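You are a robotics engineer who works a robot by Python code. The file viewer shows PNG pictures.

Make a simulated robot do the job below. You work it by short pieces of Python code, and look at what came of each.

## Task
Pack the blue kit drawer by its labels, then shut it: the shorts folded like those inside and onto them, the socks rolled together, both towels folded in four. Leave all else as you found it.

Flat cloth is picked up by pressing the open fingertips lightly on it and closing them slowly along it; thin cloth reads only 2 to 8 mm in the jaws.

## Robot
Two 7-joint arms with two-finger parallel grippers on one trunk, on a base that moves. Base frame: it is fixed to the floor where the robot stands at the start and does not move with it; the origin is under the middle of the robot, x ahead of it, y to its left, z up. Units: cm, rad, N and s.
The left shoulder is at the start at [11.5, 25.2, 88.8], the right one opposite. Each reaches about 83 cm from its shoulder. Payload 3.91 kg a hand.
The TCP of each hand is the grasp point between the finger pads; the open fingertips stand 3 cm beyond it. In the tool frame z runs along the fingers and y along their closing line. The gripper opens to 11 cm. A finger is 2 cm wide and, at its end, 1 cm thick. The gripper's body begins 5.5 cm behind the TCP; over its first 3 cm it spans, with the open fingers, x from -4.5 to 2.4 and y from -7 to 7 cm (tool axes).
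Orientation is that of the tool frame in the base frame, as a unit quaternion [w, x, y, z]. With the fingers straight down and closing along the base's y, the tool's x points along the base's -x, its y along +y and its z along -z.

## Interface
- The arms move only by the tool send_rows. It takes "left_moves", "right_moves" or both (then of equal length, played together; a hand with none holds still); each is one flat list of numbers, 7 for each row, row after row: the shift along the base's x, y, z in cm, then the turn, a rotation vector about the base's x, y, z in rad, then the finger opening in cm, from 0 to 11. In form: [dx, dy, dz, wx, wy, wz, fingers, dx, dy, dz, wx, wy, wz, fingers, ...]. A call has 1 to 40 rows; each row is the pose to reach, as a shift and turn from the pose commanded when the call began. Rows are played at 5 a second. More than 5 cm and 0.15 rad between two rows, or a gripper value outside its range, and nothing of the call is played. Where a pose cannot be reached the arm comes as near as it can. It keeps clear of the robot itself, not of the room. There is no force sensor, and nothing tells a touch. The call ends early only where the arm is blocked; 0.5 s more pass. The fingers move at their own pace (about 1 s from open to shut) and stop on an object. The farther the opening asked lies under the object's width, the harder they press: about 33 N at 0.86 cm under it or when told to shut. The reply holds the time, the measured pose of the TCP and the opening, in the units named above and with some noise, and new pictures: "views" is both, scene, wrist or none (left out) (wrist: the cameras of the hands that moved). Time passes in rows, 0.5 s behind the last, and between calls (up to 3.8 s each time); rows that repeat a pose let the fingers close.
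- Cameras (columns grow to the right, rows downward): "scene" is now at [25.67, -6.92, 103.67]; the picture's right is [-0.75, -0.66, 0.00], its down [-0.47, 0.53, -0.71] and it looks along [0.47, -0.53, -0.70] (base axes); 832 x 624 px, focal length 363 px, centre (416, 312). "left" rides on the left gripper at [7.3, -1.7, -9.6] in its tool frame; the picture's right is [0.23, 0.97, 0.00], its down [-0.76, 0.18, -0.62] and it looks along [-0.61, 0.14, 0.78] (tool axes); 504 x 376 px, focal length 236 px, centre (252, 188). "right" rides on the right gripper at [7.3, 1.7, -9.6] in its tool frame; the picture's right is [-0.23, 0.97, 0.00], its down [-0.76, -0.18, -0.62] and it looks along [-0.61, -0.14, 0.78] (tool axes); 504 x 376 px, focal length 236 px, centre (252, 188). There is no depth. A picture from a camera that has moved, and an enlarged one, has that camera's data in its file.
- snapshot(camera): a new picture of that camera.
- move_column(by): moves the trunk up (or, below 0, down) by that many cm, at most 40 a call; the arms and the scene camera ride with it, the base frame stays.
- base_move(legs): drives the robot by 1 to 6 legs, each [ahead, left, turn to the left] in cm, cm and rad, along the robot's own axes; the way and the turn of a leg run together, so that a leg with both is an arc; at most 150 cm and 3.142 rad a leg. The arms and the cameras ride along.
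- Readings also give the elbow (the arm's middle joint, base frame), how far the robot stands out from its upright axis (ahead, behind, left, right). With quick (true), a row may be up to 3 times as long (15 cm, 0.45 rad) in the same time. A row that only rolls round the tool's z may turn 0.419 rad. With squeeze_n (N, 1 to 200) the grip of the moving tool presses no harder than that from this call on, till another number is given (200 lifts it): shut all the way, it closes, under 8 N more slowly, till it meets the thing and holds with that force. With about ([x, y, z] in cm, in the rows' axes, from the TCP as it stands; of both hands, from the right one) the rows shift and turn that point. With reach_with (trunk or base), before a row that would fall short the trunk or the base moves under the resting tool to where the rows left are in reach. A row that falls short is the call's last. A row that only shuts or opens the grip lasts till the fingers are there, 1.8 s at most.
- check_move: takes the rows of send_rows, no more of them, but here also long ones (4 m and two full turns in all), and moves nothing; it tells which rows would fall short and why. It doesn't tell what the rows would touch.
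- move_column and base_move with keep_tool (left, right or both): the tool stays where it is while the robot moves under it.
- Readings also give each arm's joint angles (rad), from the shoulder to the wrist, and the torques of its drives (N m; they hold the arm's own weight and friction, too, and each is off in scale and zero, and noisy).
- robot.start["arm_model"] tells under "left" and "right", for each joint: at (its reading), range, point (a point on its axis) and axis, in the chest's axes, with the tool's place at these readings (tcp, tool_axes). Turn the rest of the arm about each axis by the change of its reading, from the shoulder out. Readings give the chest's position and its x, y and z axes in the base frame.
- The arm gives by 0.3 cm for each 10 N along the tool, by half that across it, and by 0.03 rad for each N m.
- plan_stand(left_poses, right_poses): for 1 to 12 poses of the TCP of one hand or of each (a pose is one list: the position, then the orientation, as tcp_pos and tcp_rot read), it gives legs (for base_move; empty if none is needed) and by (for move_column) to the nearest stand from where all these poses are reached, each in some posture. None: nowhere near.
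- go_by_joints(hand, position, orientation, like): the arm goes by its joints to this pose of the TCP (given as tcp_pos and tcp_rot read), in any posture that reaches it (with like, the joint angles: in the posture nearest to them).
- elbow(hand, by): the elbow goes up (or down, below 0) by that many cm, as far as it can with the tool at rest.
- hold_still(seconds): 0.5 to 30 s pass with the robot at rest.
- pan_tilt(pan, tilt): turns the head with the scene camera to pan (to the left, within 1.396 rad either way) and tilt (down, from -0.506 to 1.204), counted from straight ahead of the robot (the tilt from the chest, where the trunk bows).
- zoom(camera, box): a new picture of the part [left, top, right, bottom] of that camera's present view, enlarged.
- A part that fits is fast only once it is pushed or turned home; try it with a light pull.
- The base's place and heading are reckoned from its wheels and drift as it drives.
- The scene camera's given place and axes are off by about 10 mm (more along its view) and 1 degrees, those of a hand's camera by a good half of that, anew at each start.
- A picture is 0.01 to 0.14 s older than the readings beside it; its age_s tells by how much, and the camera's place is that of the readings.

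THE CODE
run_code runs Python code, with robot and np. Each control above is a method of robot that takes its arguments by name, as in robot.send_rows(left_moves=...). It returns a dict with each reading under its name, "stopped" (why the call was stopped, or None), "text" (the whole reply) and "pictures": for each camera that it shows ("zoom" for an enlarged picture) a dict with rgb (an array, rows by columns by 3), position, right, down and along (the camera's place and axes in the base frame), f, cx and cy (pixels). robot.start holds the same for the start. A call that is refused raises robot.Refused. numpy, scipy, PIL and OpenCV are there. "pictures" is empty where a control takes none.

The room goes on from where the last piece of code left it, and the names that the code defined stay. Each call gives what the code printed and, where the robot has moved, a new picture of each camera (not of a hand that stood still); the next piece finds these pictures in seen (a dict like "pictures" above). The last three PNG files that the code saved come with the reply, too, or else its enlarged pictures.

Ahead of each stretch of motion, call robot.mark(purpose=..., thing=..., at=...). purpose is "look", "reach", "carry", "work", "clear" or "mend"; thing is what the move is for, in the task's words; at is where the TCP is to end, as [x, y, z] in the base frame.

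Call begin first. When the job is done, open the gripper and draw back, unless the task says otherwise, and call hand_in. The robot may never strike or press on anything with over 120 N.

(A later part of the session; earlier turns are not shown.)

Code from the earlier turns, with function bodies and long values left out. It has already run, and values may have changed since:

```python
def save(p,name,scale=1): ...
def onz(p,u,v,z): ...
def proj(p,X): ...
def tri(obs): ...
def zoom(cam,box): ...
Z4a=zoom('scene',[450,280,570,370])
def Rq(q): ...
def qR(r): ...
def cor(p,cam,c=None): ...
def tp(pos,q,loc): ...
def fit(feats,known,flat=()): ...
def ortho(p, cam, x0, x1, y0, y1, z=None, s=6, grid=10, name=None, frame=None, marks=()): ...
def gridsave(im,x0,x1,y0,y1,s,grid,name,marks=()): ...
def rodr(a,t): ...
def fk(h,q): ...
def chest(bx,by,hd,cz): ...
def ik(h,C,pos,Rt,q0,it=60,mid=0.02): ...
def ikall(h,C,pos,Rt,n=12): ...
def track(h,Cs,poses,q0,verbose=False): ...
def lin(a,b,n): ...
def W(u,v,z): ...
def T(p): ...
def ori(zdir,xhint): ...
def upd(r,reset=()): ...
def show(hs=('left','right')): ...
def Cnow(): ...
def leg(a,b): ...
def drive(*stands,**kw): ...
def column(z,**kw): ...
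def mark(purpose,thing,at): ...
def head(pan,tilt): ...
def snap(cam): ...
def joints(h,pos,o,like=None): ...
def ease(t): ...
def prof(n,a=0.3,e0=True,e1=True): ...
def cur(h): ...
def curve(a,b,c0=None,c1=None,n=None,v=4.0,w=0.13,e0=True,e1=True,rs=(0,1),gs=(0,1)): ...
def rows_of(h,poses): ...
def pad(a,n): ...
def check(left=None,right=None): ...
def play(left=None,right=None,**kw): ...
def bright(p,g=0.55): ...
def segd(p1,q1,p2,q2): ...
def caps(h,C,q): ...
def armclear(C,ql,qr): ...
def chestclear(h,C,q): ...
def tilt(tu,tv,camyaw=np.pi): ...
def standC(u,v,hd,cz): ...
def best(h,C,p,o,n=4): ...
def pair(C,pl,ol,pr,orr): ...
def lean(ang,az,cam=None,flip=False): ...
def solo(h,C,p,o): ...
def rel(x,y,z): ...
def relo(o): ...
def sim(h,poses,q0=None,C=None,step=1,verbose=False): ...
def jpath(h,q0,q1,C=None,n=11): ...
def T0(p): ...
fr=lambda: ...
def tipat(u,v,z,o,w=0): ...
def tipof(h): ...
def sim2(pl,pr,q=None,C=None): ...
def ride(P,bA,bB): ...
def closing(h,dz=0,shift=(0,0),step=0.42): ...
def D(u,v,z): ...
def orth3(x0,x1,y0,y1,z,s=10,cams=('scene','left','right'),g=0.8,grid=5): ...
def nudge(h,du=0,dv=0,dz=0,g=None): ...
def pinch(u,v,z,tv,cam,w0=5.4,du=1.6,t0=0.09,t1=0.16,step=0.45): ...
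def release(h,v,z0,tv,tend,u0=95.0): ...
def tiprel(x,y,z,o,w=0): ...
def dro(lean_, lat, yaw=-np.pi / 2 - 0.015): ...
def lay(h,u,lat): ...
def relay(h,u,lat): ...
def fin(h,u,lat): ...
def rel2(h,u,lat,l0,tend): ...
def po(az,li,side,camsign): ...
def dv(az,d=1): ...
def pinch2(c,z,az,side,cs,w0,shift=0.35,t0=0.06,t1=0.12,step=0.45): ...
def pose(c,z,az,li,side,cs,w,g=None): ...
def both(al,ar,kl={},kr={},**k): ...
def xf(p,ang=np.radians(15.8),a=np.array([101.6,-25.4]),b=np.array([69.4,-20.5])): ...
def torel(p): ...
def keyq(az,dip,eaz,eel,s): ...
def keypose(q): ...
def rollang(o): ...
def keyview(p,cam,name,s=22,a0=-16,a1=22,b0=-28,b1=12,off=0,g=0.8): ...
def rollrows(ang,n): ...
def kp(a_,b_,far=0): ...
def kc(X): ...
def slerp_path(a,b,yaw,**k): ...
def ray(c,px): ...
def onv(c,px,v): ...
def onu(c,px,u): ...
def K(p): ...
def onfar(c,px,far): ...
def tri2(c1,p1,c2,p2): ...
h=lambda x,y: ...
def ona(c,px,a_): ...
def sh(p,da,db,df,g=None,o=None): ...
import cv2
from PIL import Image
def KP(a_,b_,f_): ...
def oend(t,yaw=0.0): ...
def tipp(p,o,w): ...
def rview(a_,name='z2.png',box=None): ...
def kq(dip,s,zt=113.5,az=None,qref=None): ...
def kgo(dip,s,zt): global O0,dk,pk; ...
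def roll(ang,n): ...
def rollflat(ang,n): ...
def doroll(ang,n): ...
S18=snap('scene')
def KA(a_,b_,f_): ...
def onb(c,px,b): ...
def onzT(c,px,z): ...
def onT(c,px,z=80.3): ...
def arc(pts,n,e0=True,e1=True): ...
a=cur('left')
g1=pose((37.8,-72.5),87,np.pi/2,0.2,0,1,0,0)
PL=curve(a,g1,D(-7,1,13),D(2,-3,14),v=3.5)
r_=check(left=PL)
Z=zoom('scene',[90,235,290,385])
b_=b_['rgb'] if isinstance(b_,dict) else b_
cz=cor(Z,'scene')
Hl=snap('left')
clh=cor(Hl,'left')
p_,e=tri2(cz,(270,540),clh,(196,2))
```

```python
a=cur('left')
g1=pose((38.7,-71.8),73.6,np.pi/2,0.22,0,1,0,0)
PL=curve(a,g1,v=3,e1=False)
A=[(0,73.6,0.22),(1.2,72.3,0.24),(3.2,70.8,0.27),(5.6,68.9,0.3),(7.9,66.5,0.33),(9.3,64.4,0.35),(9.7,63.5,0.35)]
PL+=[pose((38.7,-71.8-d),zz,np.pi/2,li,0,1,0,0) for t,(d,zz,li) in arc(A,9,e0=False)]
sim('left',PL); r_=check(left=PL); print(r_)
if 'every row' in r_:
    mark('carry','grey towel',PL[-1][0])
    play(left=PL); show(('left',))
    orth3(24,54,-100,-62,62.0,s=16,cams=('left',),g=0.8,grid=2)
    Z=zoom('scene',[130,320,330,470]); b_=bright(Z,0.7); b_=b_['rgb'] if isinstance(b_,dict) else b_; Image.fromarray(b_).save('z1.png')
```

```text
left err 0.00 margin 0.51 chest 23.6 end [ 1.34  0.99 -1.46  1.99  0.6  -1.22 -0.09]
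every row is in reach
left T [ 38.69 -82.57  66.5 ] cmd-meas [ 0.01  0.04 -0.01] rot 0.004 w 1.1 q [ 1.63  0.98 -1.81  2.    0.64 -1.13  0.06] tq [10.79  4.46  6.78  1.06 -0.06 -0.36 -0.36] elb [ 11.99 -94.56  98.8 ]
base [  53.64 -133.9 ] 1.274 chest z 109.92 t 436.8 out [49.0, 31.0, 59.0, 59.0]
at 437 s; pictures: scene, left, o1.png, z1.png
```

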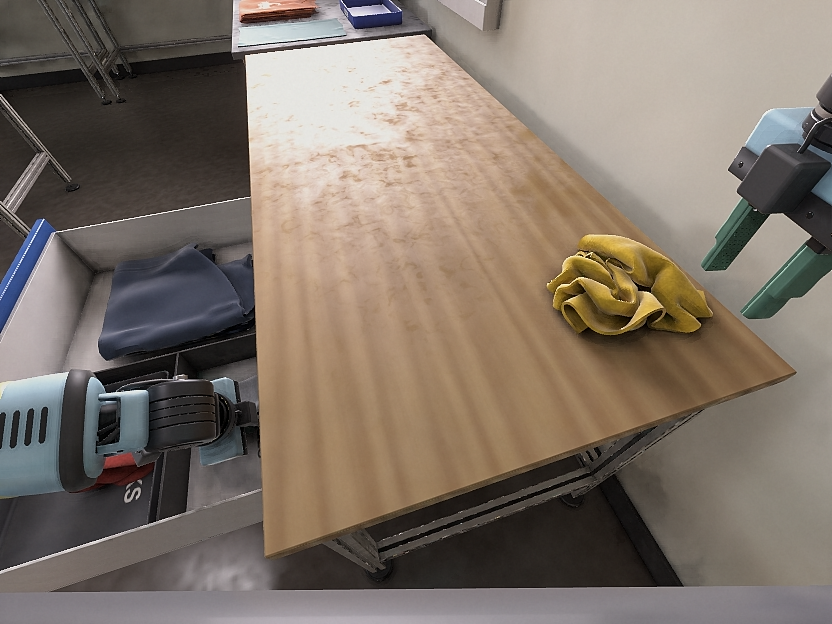

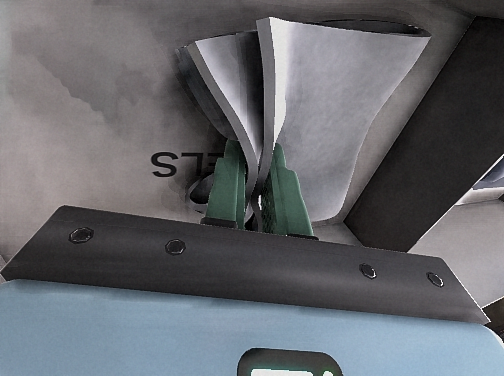

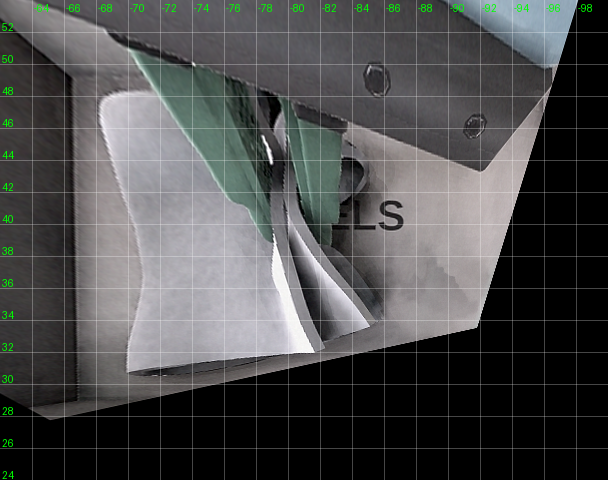

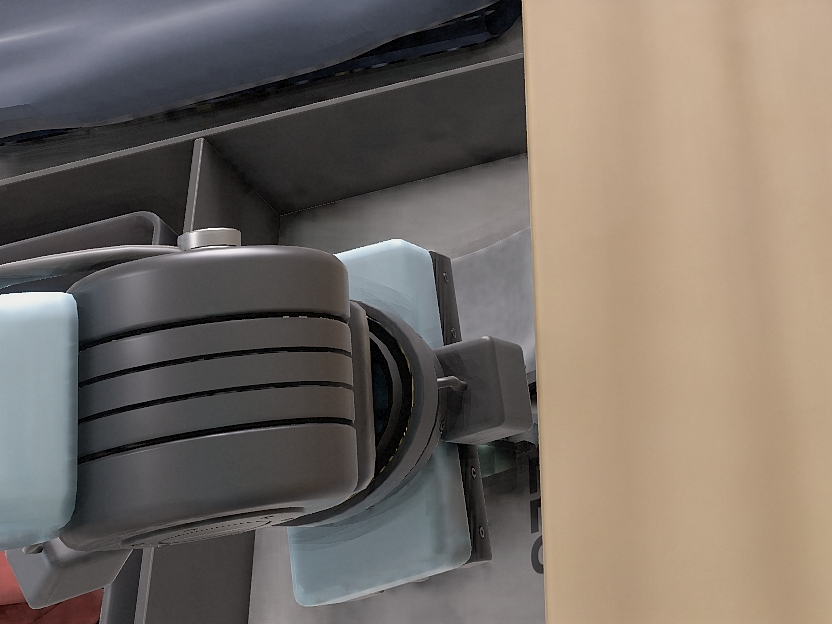

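```python
seq=[(0.1,1.9,0.3,63.3),(0.5,2.8,0.22,63.2),(1.2,3.2,0.14,63.3),(2.1,3.2,0.07,63.45),(3.0,3.1,0.02,63.6),(3.8,2.9,0.0,63.9),(4.1,2.8,0.0,65.6)]
PL=[pose((38.7,-81.5+0.55-d-w_/2),zz,np.pi/2,li,0,1,w_) for d,w_,li,zz in seq]
up=pose((36,-82),92,np.pi/2,0.0,0,1,5)
PL+=curve(PL[-1],up,D(0,0,8),D(0,-1,-8),v=3.8,e0=False)
sim('left',PL); r_=check(left=PL); print(r_)
if 'every row' in r_:
    mark('clear','grey towel',PL[-1][0])
    play(left=PL); show(('left',))
    Z=zoom('left',[130,0,390,195]); b_=bright(Z,0.8); b_=b_['rgb'] if isinstance(b_,dict) else b_; Image.fromarray(cv2.resize(b_,None,fx=2,fy=2,interpolation=cv2.INTER_CUBIC)).save('z2.png')
    Z=zoom('scene',[150,330,310,480]); b_=bright(Z,0.7); b_=b_['rgb'] if isinstance(b_,dict) else b_; Image.fromarray(b_).save('z1.png')
```

```text
left err 0.00 margin 0.35 chest 21.1 end [ 2.26  1.15 -1.59  2.06  1.68 -1.65 -0.36]
every row is in reach
left T [ 36.   -82.08  95.07] cmd-meas [-0.    0.08 -0.07] rot 0.005 w 4.96 q [ 2.19  1.15 -1.51  2.06  1.67 -1.67 -0.36] tq [11.63 -1.86  8.8  -1.99  0.17 -0.44 -0.06] elb [  8.39 -95.59 110.51]
base [  53.64 -133.9 ] 1.274 chest z 109.95 t 440.5 out [50.0, 30.0, 61.0, 59.0]
at 440 s; pictures: scene, left, z2.png, z1.png
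```

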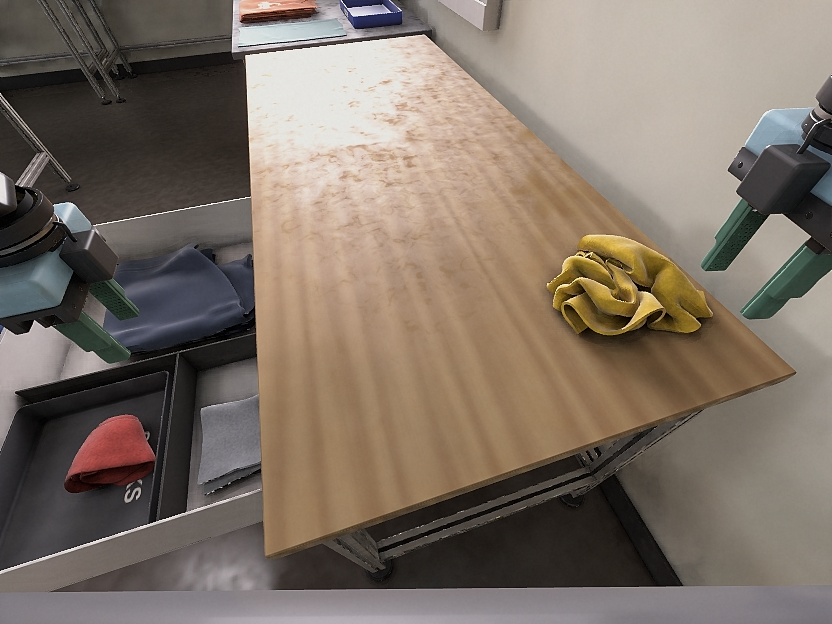

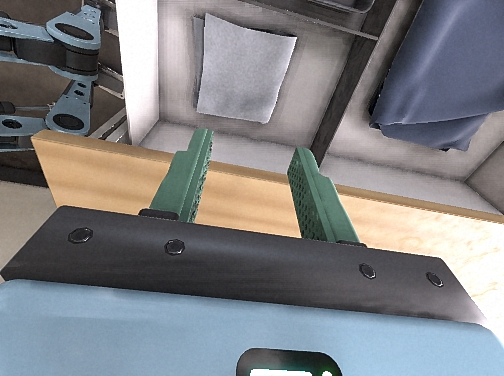

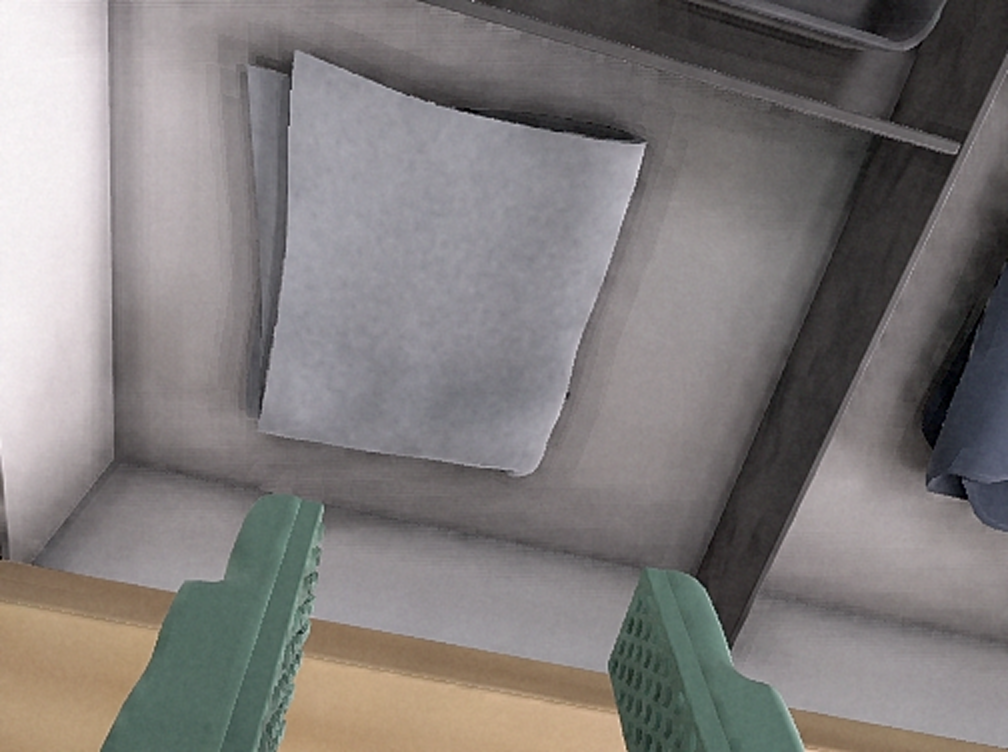

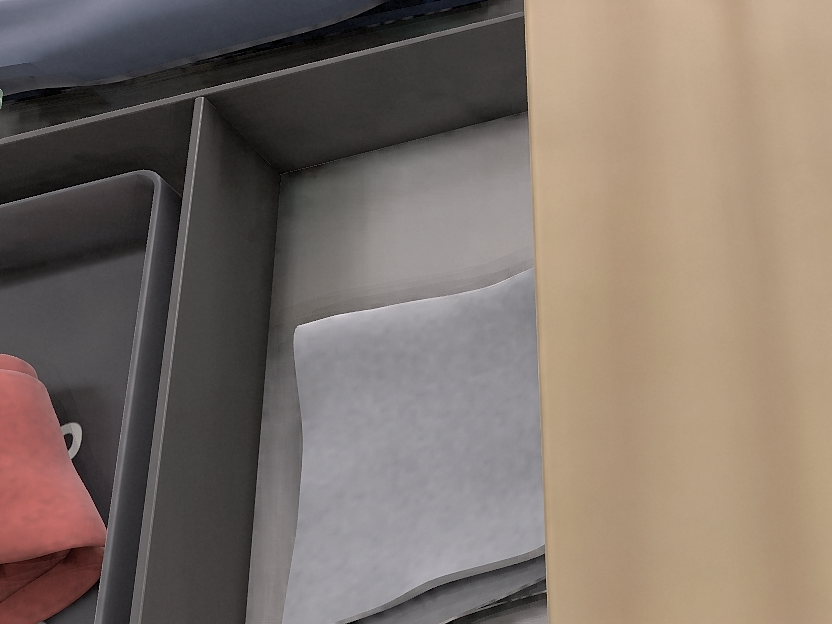

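```python
YS=zoom('scene',[535,215,725,358]); save(YS,'z1.png',1)
YR=zoom('right',[0,0,220,175]); save(YR,'z2.png',2)
save(Z4a,'z3.png',1)
```

```text
at 440 s; pictures: z1.png, z2.png, z3.png
```

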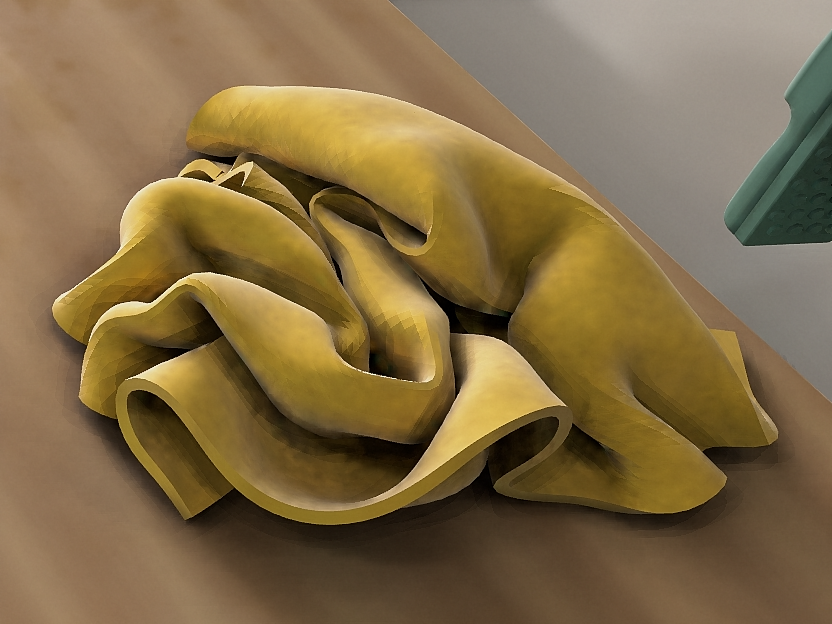

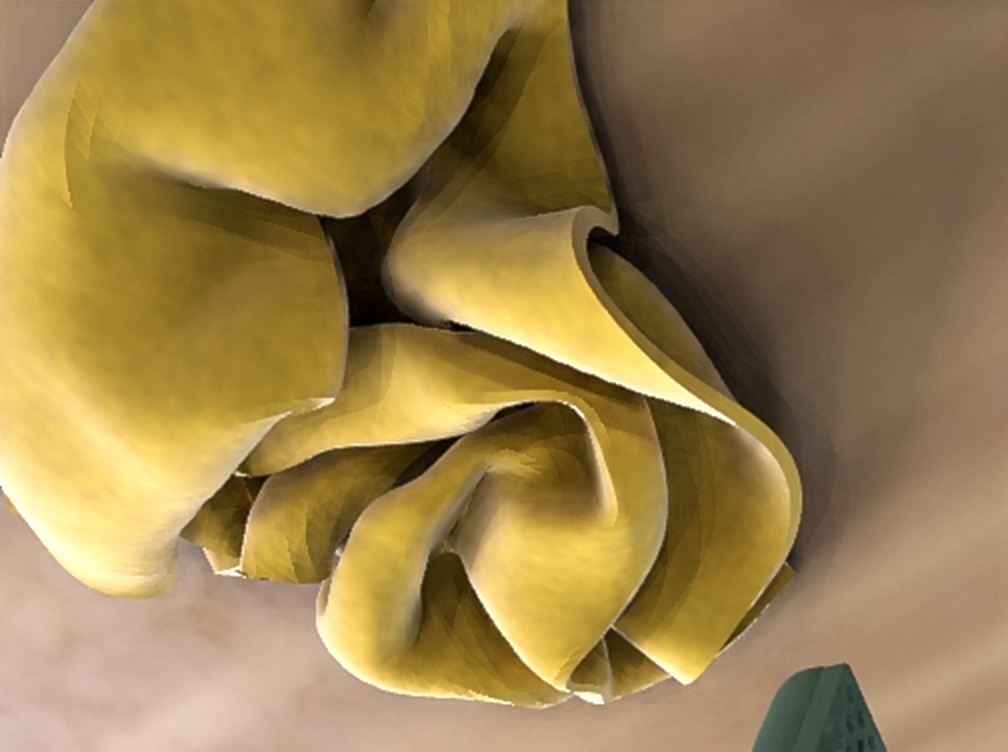

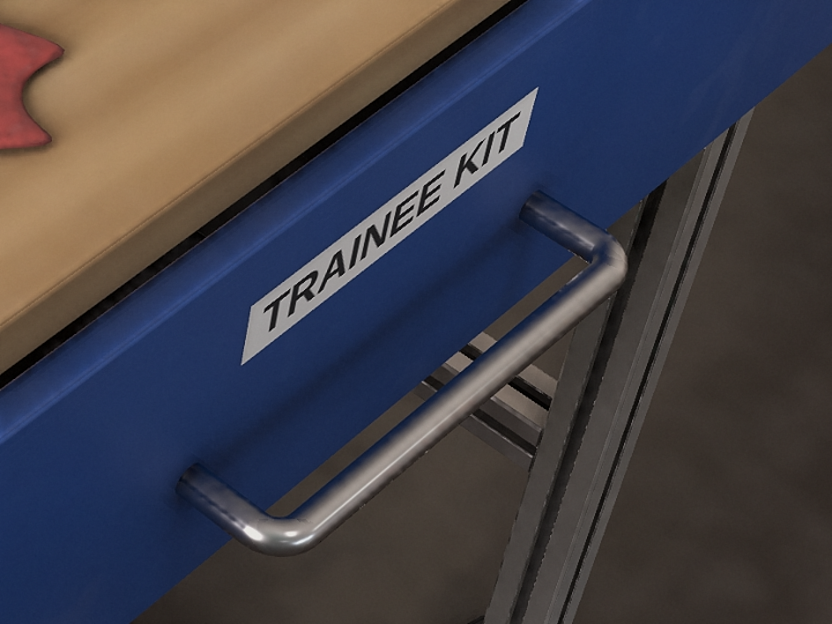

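```python
cy=cor(YS,'scene'); cyr=cor(YR,'right')
for nm,ps,pr in [('A',(188,518),(793,570)),('arch top',(132,380),(688,682)),('low curve',(345,520),(800,490)),('rise top',(565,410),(583,215)),('down',(495,487),(616,232)),('ridge corner',(435,380),(575,400)),('e',(430,243),(333,402))]:
    p_,e=tri2(cy,ps,cyr,h(*pr)); print(nm,T(p_).round(1),round(e,2))
for nm,px in [('A',(188,518)),('A edge2',(235,490)),('B',(736,332)),('B2',(712,330)),('B near',(778,440)),('p1',(705,450)),('p2',(725,482)),('p3',(660,513)),('down',(495,487))]:
    print(nm,[onT(cy,px,z_).tolist() for z_ in (80.4,81.5)])
ortho(YS,'scene',86,118,-102,-68,80.4,22,2,'o1.png',frame=fr())
ortho(YR,'right',86,118,-102,-68,82.0,22,2,'o2.png',frame=fr())
```

```text
A [ 91.2 -91.   79.5] 0.29
arch top [ 90.6 -86.9  82.2] 0.33
low curve [ 93.8 -94.   82.4] 0.21
rise top [101.5 -93.9  84. ] 1.28
down [101.1 -93.4  80.2] 0.29
ridge corner [ 98.7 -91.   83.8] 0.49
e [101.6 -86.4  84.6] 0.58
A [[90.6, -91.4], [89.8, -91.9]]
A edge2 [[92.7, -90.8], [91.9, -91.4]]
B [[113.7, -90.3], [112.3, -90.9]]
B2 [[112.9, -89.9], [111.6, -90.5]]
B near [[111.3, -94.7], [110.0, -95.1]]
p1 [[108.6, -94.2], [107.4, -94.7]]
p2 [[108.3, -95.5], [107.0, -96.0]]
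p3 [[105.3, -95.9], [104.2, -96.4]]
down [[100.9, -93.4], [99.9, -93.9]]
at 440 s; pictures: o1.png, o2.png
```

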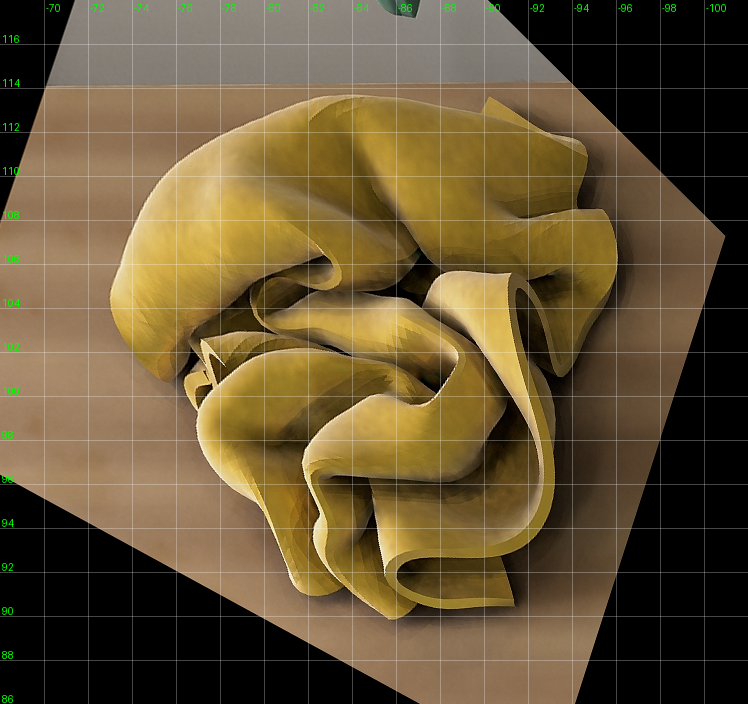

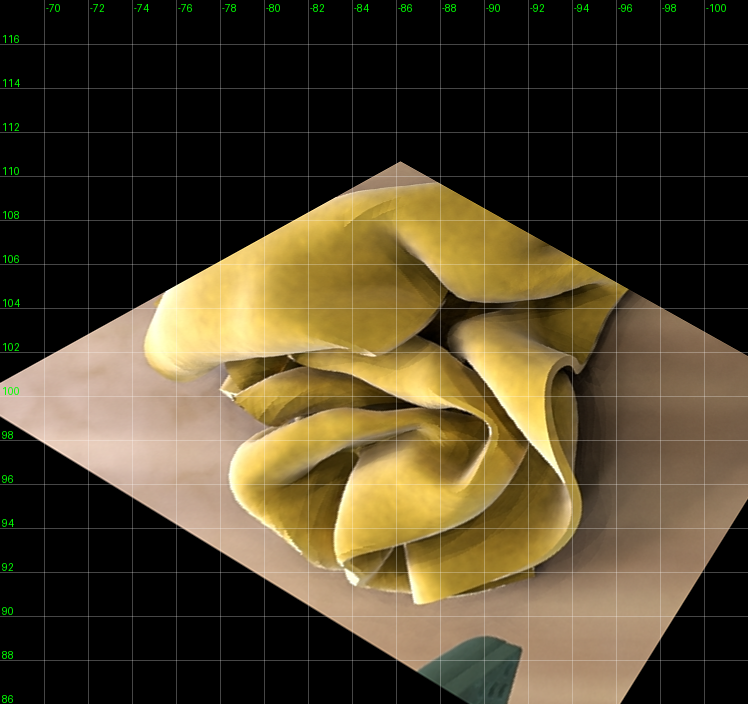

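```python
S21=snap('scene'); c21=cor(S21,'scene')
Z=zoom('scene',[560,440,760,590]); b_=bright(Z,0.6); b_=b_['rgb'] if isinstance(b_,dict) else b_; Image.fromarray(b_).save('z1.png'); czw=cor(Z,'scene')
ortho(Z,'scene',100,135,-135,-90,0.0,14,5,'o1.png',frame=fr())
im=Image.open('o1.png'); Image.fromarray((255*(np.array(im.convert('RGB'))/255.)**0.55).astype(np.uint8)).save('o1.png')
Image.fromarray(cv2.resize(S18['rgb'][250:330,390:500],None,fx=7,fy=7,interpolation=cv2.INTER_CUBIC)).save('z2.png')
```

```text
at 440 s; pictures: z1.png, o1.png, z2.png
```

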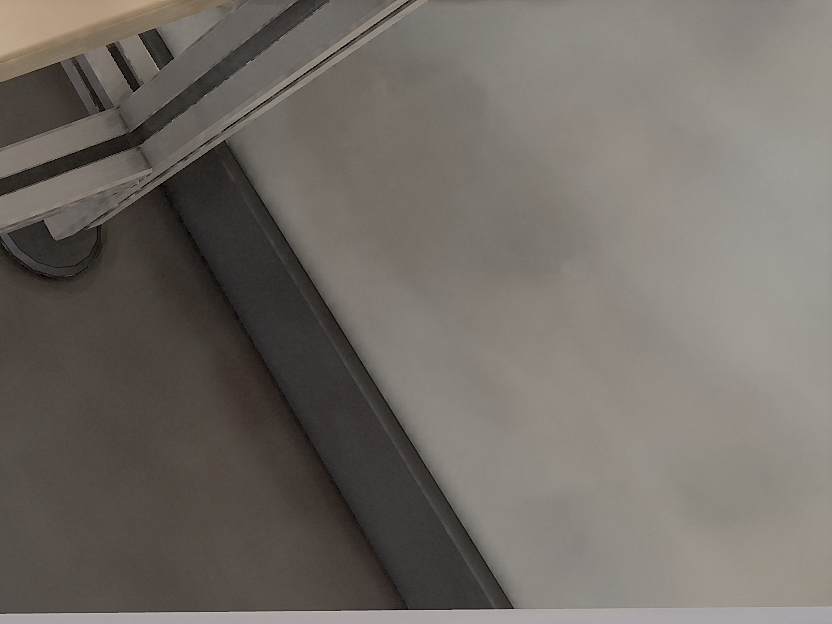

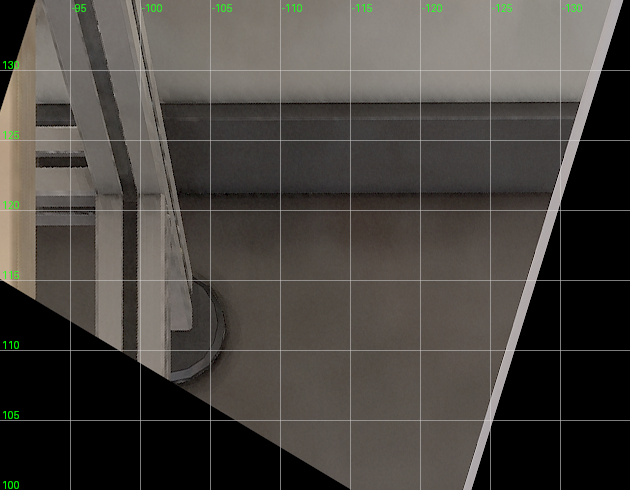

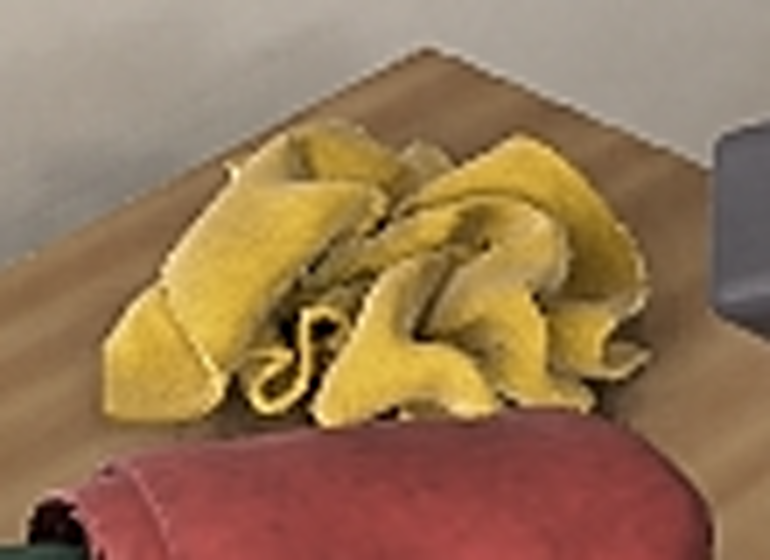

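```python
C=Cnow()
g=pose((111,-90.5),90,np.pi,0.0,0,1,4.5)
print(g[1].apply([1,0,0]).round(2))
PR=curve(cur('right'),g,D(4,2,0),D(-3,-1,4))
sim('right',PR); r_=check(right=PR); print(r_)
if 'every row' in r_:
    mark('reach','yellow towel',W(112,-90.5,83))
    play(right=PR); show(('right',))
    Hr=snap('right'); save(Hr,'z2.png',2)
    ortho(Hr,'right',98,120,-102,-76,80.4,26,2,'o2.png',frame=fr())
```

```text
[ 0.08 -1.    0.  ]
right err 0.00 margin 0.22 chest 17.5 end [ 2.21  0.96 -1.65  1.34  1.63 -1.6   0.08]
every row is in reach
right T [111.05 -90.48  93.  ] cmd-meas [-0.05 -0.02  0.  ] rot 0.004 w 4.56 q [ 2.08  0.96 -1.44  1.34  1.53 -1.68  0.08] tq [21.5  -0.21  8.72  0.79  0.14 -0.1  -0.1 ] elb [ 110.46 -121.11  108.9 ]
base [  53.64 -133.9 ] 1.274 chest z 110.03 t 443.5 out [63.0, 30.0, 61.0, 57.0]
at 443 s; pictures: scene, right, z2.png, o2.png
```

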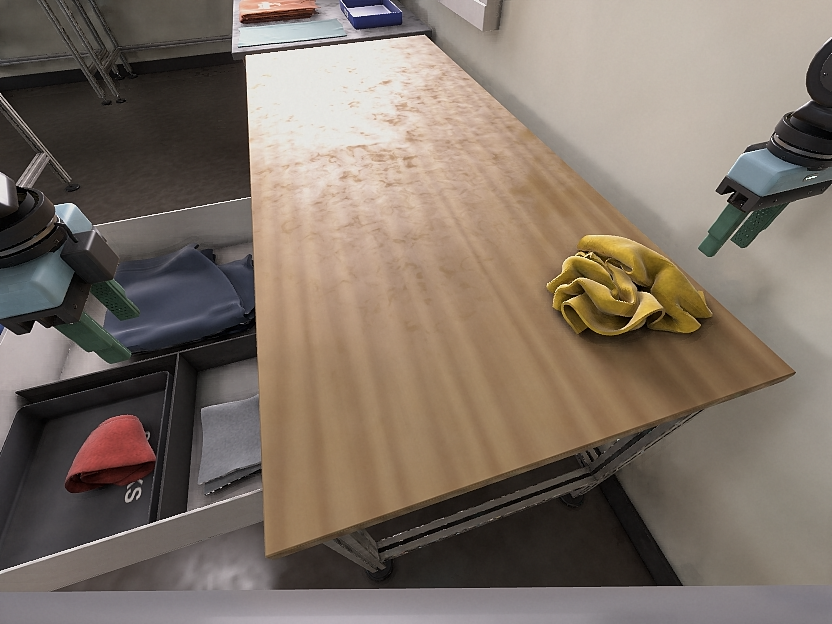

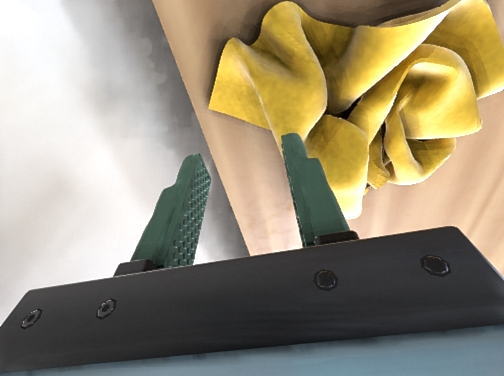

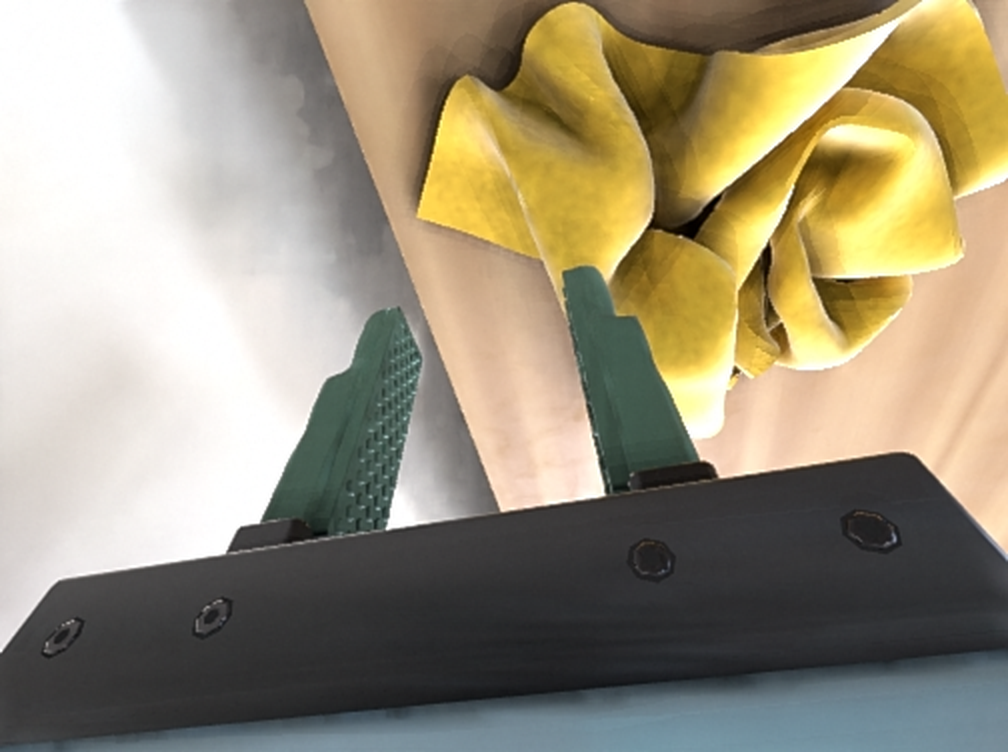

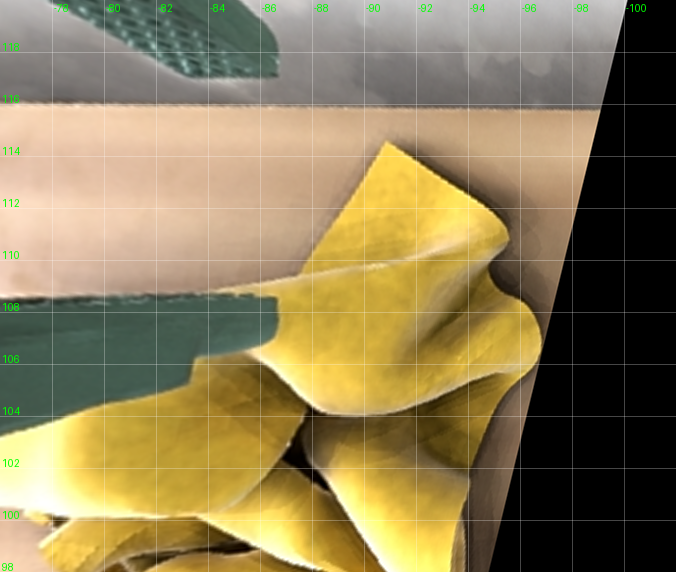

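```python
azB=np.pi+0.12; cB=(113.1,-91.0)
g=pose(cB,79.75,azB,0.07,0,1,4.0)
PR=curve(cur('right'),g,D(1.5,0,-2),D(0,0,4),v=2.4)+[g]
Pp=pinch2(cB,79.7,azB,0,1,4.0,shift=0.4,t0=0.07,t1=0.1)
sim('right',PR+Pp); r_=check(right=PR+Pp); print(r_)
if 'every row' in r_:
    mark('reach','yellow towel',g[0])
    play(right=PR); show(('right',))
    Z=zoom('right',[130,40,390,235]); save(Z,'z2.png',2)
```

```text
right err 0.00 margin 0.38 chest 28.8 end [ 1.94  0.96 -1.53  1.24  1.61 -1.46 -0.14]
every row is in reach
right T [113.31 -90.97  83.05] cmd-meas [-0.   -0.01 -0.13] rot 0.002 w 4.06 q [ 1.91  0.95 -1.47  1.2   1.56 -1.49 -0.17] tq [20.44  3.03  7.21  1.04  0.06  0.04 -0.04] elb [ 110.26 -121.22  105.09]
base [  53.64 -133.9 ] 1.274 chest z 110.01 t 445.4 out [64.0, 30.0, 61.0, 57.0]
at 445 s; pictures: scene, right, z2.png
```

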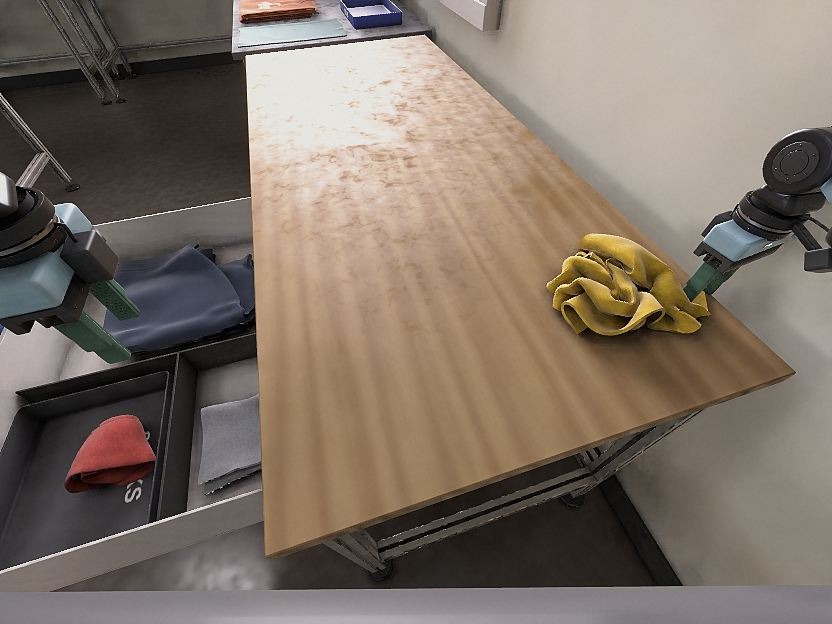

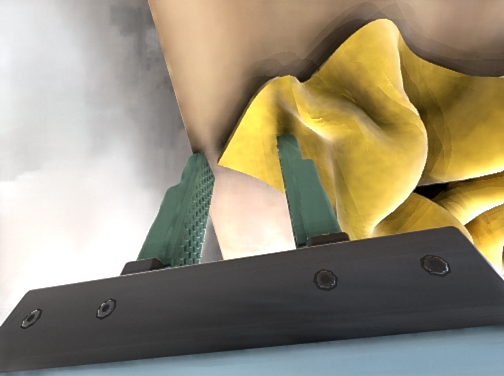

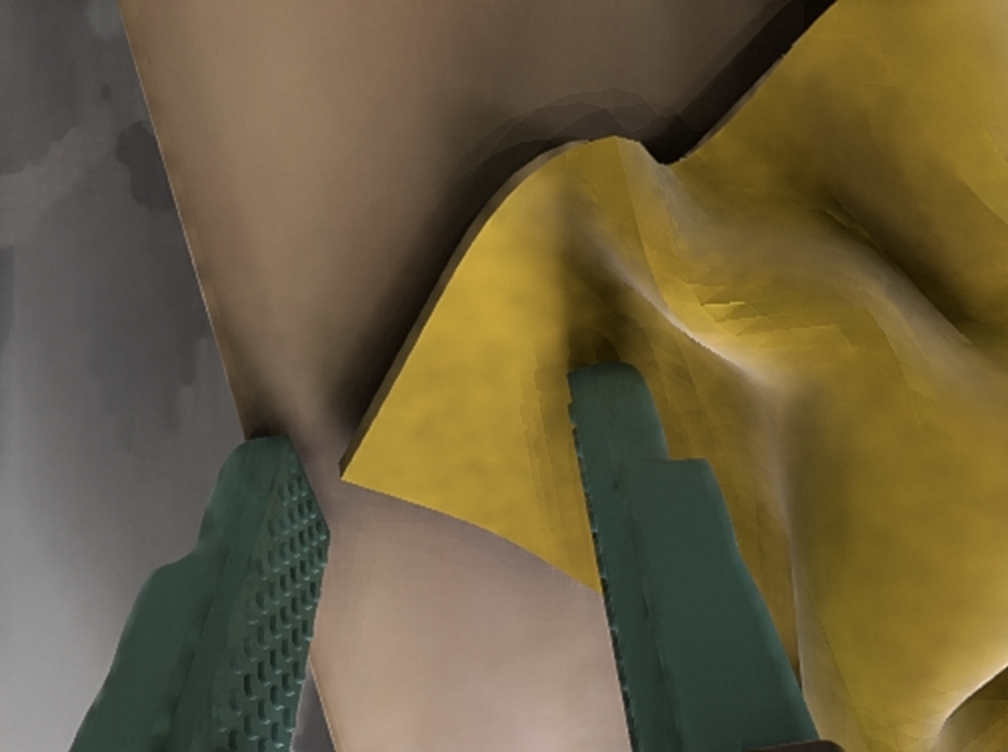

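```python
play(right=Pp); show(('right',))
Z=zoom('right',[130,40,390,235]); save(Z,'z2.png',2)
Cc=standC(53.64,-133.9,1.274,122)
a=cur('right'); a=(a[0]+np.array([0,0,12.]),a[1],0)
for zt,li in ((124,-0.3),(128,-0.3),(128,-0.5),(134,-0.5),(138,-0.7)):
    g=pose(T(rel(52,-14,0))[:2],zt,1.274+np.pi,li,0,1,0,0)
    print(zt,li,T(g[0]).round(0),end=' '); sim('right',curve(a,g),C=Cc)
```

```text
right T [111.91 -91.09  83.11] cmd-meas [-0.09 -0.07 -0.34] rot 0.005 w 0.29 q [ 1.9   0.95 -1.46  1.24  1.57 -1.49 -0.14] tq [17.34  2.13  6.01  1.46  0.23 -0.1   0.01] elb [ 110.34 -121.42  104.99]
base [  53.65 -133.9 ] 1.274 chest z 110.01 t 447.4 out [64.0, 30.0, 61.0, 57.0]
124 -0.3 [ 82. -89. 127.] right err 0.00 margin 0.36 chest 20.1 end [ 2.46  0.53 -1.62  1.6   1.8  -1.65 -0.5 ]
128 -0.3 [ 82. -89. 131.] right err 0.00 margin 0.31 chest 20.5 end [ 2.52  0.49 -1.61  1.5   1.85 -1.7  -0.56]
128 -0.5 [ 82. -90. 131.] right err 0.00 margin 0.37 chest 19.9 end [ 2.5   0.57 -1.54  1.69  1.66 -1.64 -0.44]
134 -0.5 [ 82. -90. 137.] right err 0.00 margin 0.30 chest 20.7 end [ 2.59  0.5  -1.53  1.52  1.73 -1.71 -0.54]
138 -0.7 [ 82. -90. 141.] right err 0.00 margin 0.31 chest 20.7 end [ 2.6   0.53 -1.44  1.6   1.57 -1.7  -0.5 ]
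at 447 s; pictures: scene, right, z2.png
```

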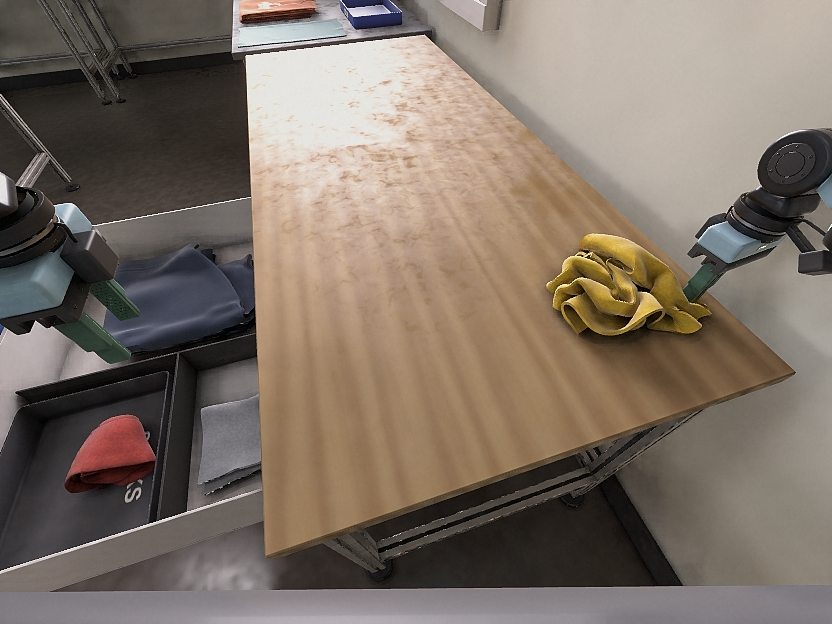

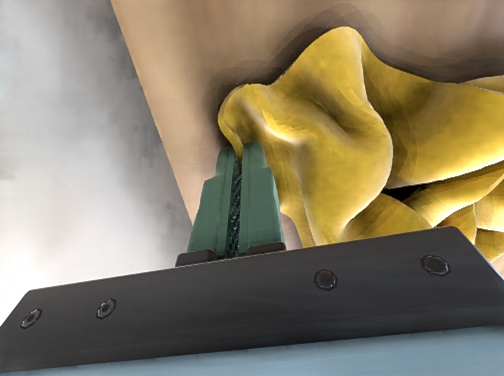

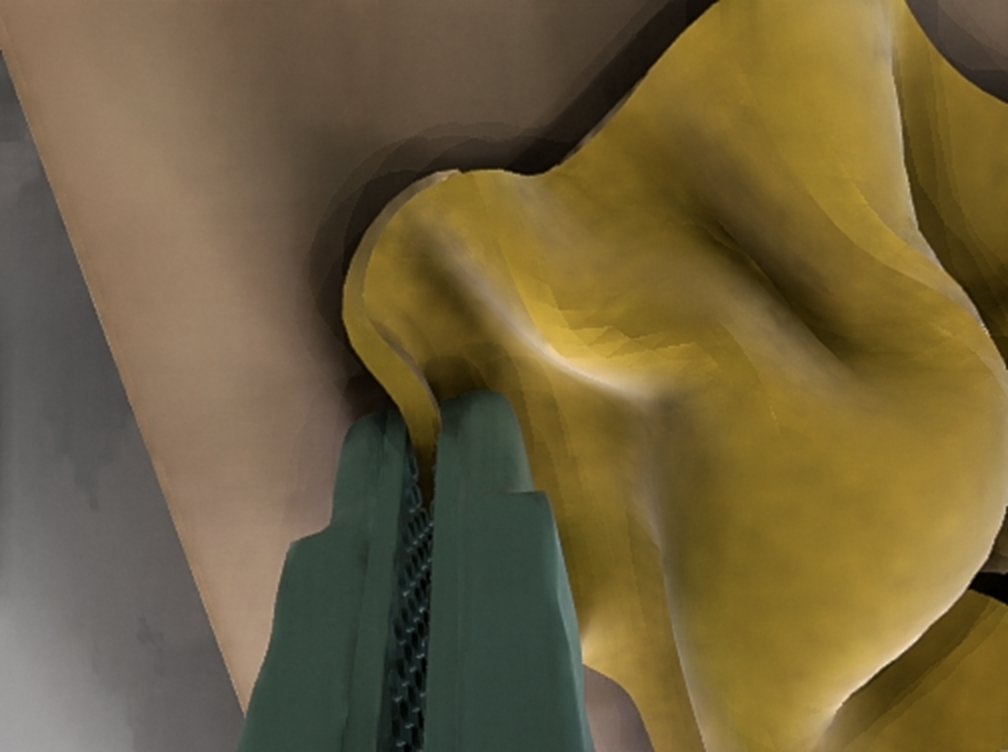

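```python
g=pose(T(rel(52,-14,0))[:2],127,1.274+np.pi,-0.35,0,1,0,0)
mark('work','yellow towel',g[0])
column(121.5)
C=Cnow(); a=cur('right')
PR=curve(a,g,D(-6,1,12),D(6,0,-8),v=3.4)
sim('right',PR); r_=check(right=PR); print(r_)
if 'every row' in r_:
    play(right=PR); show()
```

```text
right err 0.00 margin 0.35 chest 20.2 end [ 2.48  0.52 -1.61  1.56  1.79 -1.66 -0.53]
every row is in reach
left T [ 35.95 -82.04 106.45] cmd-meas [ 0.06  0.04 -0.14] rot 0.003 w 4.96 q [ 1.51  1.   -0.98  1.93  1.49 -1.9  -0.42] tq [13.41  3.77  8.14 -0.25  0.23 -0.34 -0.21] elb [ 10.58 -96.77 115.8 ]
right T [ 81.94 -89.25 130.15] cmd-meas [ 0.01  0.   -0.16] rot 0.008 w 0.27 q [ 2.35  0.51 -1.42  1.55  1.68 -1.78 -0.51] tq [21.88 -1.2   8.17 -1.25 -0.25  0.04 -0.18] elb [  99.66 -115.85  135.7 ]
base [  53.64 -133.9 ] 1.274 chest z 121.96 t 453.7 out [54.0, 28.0, 60.0, 46.0]
at 454 s; pictures: scene, right, left
```

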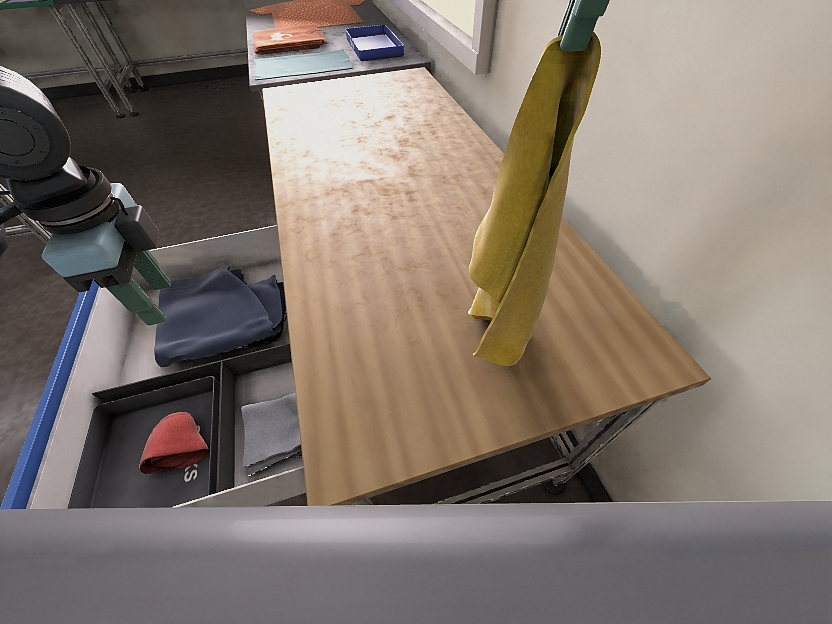

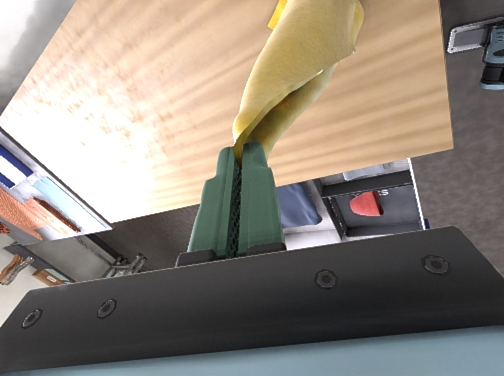

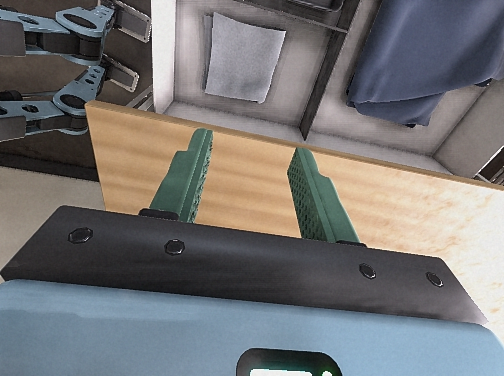

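```python
Z=zoom('scene',[400,200,640,380]); b_=bright(Z,0.8); b_=b_['rgb'] if isinstance(b_,dict) else b_; Image.fromarray(b_).save('z1.png'); YS=Z
Z=zoom('scene',[400,20,680,230]); b_=bright(Z,0.7); b_=b_['rgb'] if isinstance(b_,dict) else b_; Image.fromarray(b_).save('z3.png')
YR=zoom('right',[200,0,420,165]); save(YR,'z2.png',2)
```

```text
at 458 s; pictures: z1.png, z3.png, z2.png
```

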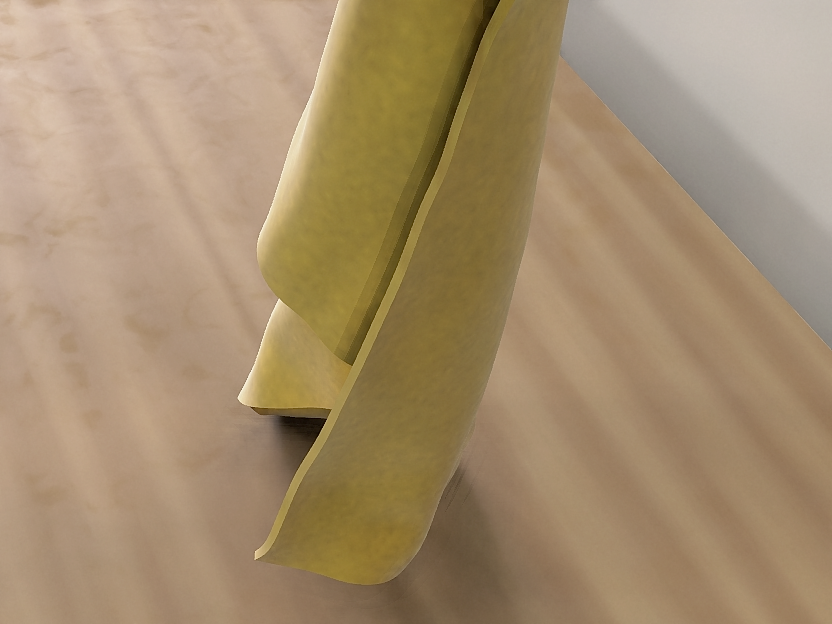

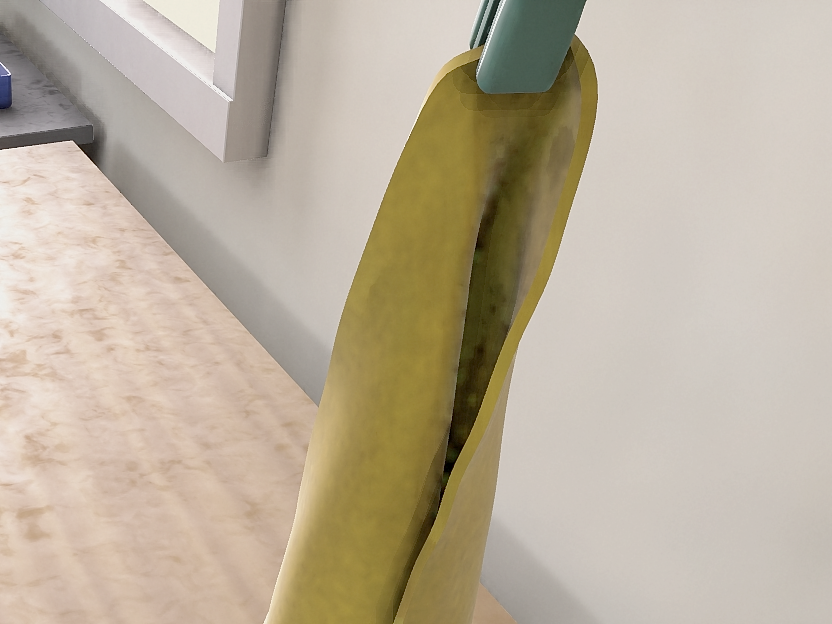

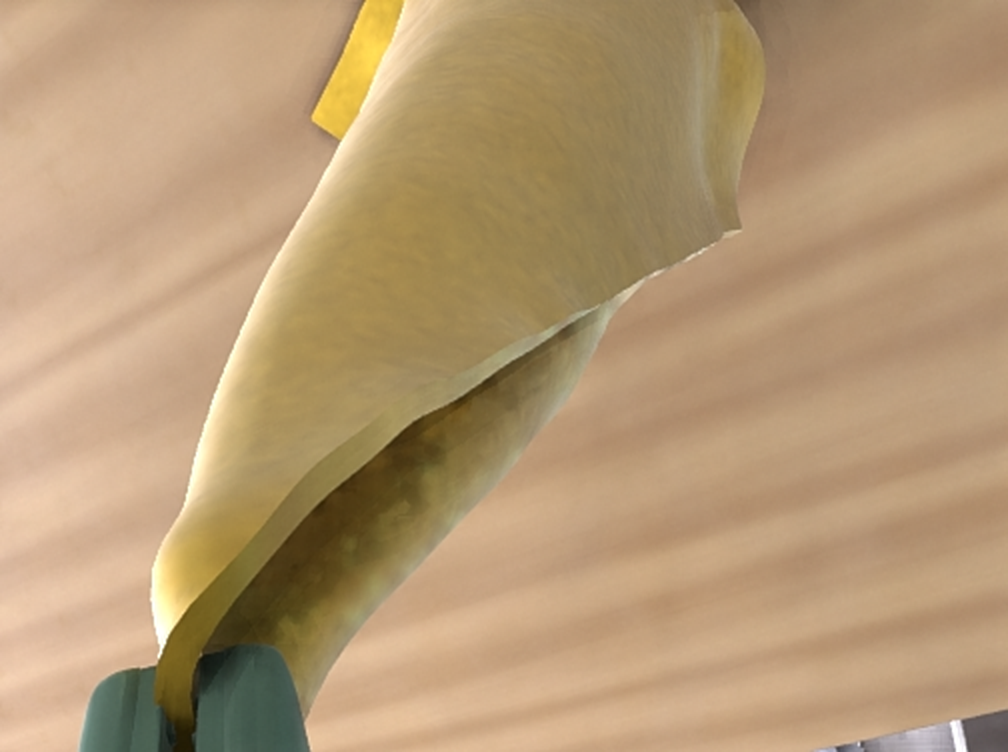

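```python
cy=cor(YS,'scene'); cyr=cor(YR,'right')
pA,e=tri2(cy,(257,553),cyr,h(740,231)); print('A',T(pA).round(1),round(e,2))
p_,e=tri2(cy,(400,578),cyr,h(764,70)); print('bulge',T(p_).round(1),round(e,2))
def epi(c1,p1,c2,pts):
    best=min((tri2(c1,p1,c2,q_)[1],tuple(q_)) for q_ in pts); p_,e=tri2(c1,p1,c2,best[1]); return T(p_).round(1),round(e,2),np.round(np.array(best[1])*2)
edge=np.array([(740,231),(700,252),(640,282),(590,312),(500,358),(420,410),(330,475),(250,560),(180,640)])/2
pts=np.concatenate([np.linspace(edge[i],edge[i+1],20) for i in range(len(edge)-1)])
for px in [(280,520),(305,465),(345,395),(400,270),(445,165),(495,15)]: print(px,epi(cy,px,cyr,pts))
print('D',onT(cyr,h(312,122),80.4),'tip',tipof('right'),np.linalg.norm(T(pA)-tipof('right')))
```

```text
A [ 75.8 -92.5  85.3] 0.26
bulge [ 81.1 -95.2  85.5] 1.28
(280, 520) (array([ 76.5, -92.5,  88.1]), np.float64(0.0), array([734., 234.]))
(305, 465) (array([ 77.3, -92.3,  91.8]), np.float64(0.01), array([719., 242.]))
(345, 395) (array([ 78.3, -92.5,  96.6]), np.float64(0.02), array([713., 245.]))
(400, 270) (array([ 79.6, -91.9, 103. ]), np.float64(0.0), array([672., 266.]))
(445, 165) (array([ 80.6, -91.5, 107.5]), np.float64(0.0), array([632., 287.]))
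(495, 15) (array([ 81.6, -90.6, 112.7]), np.float64(0.04), array([552., 331.]))
D [ 87.7 -77.1] tip [ 82.23 -88.28 127.32] 42.71084420498341
at 458 s; pictures: none, as the robot has not moved
```

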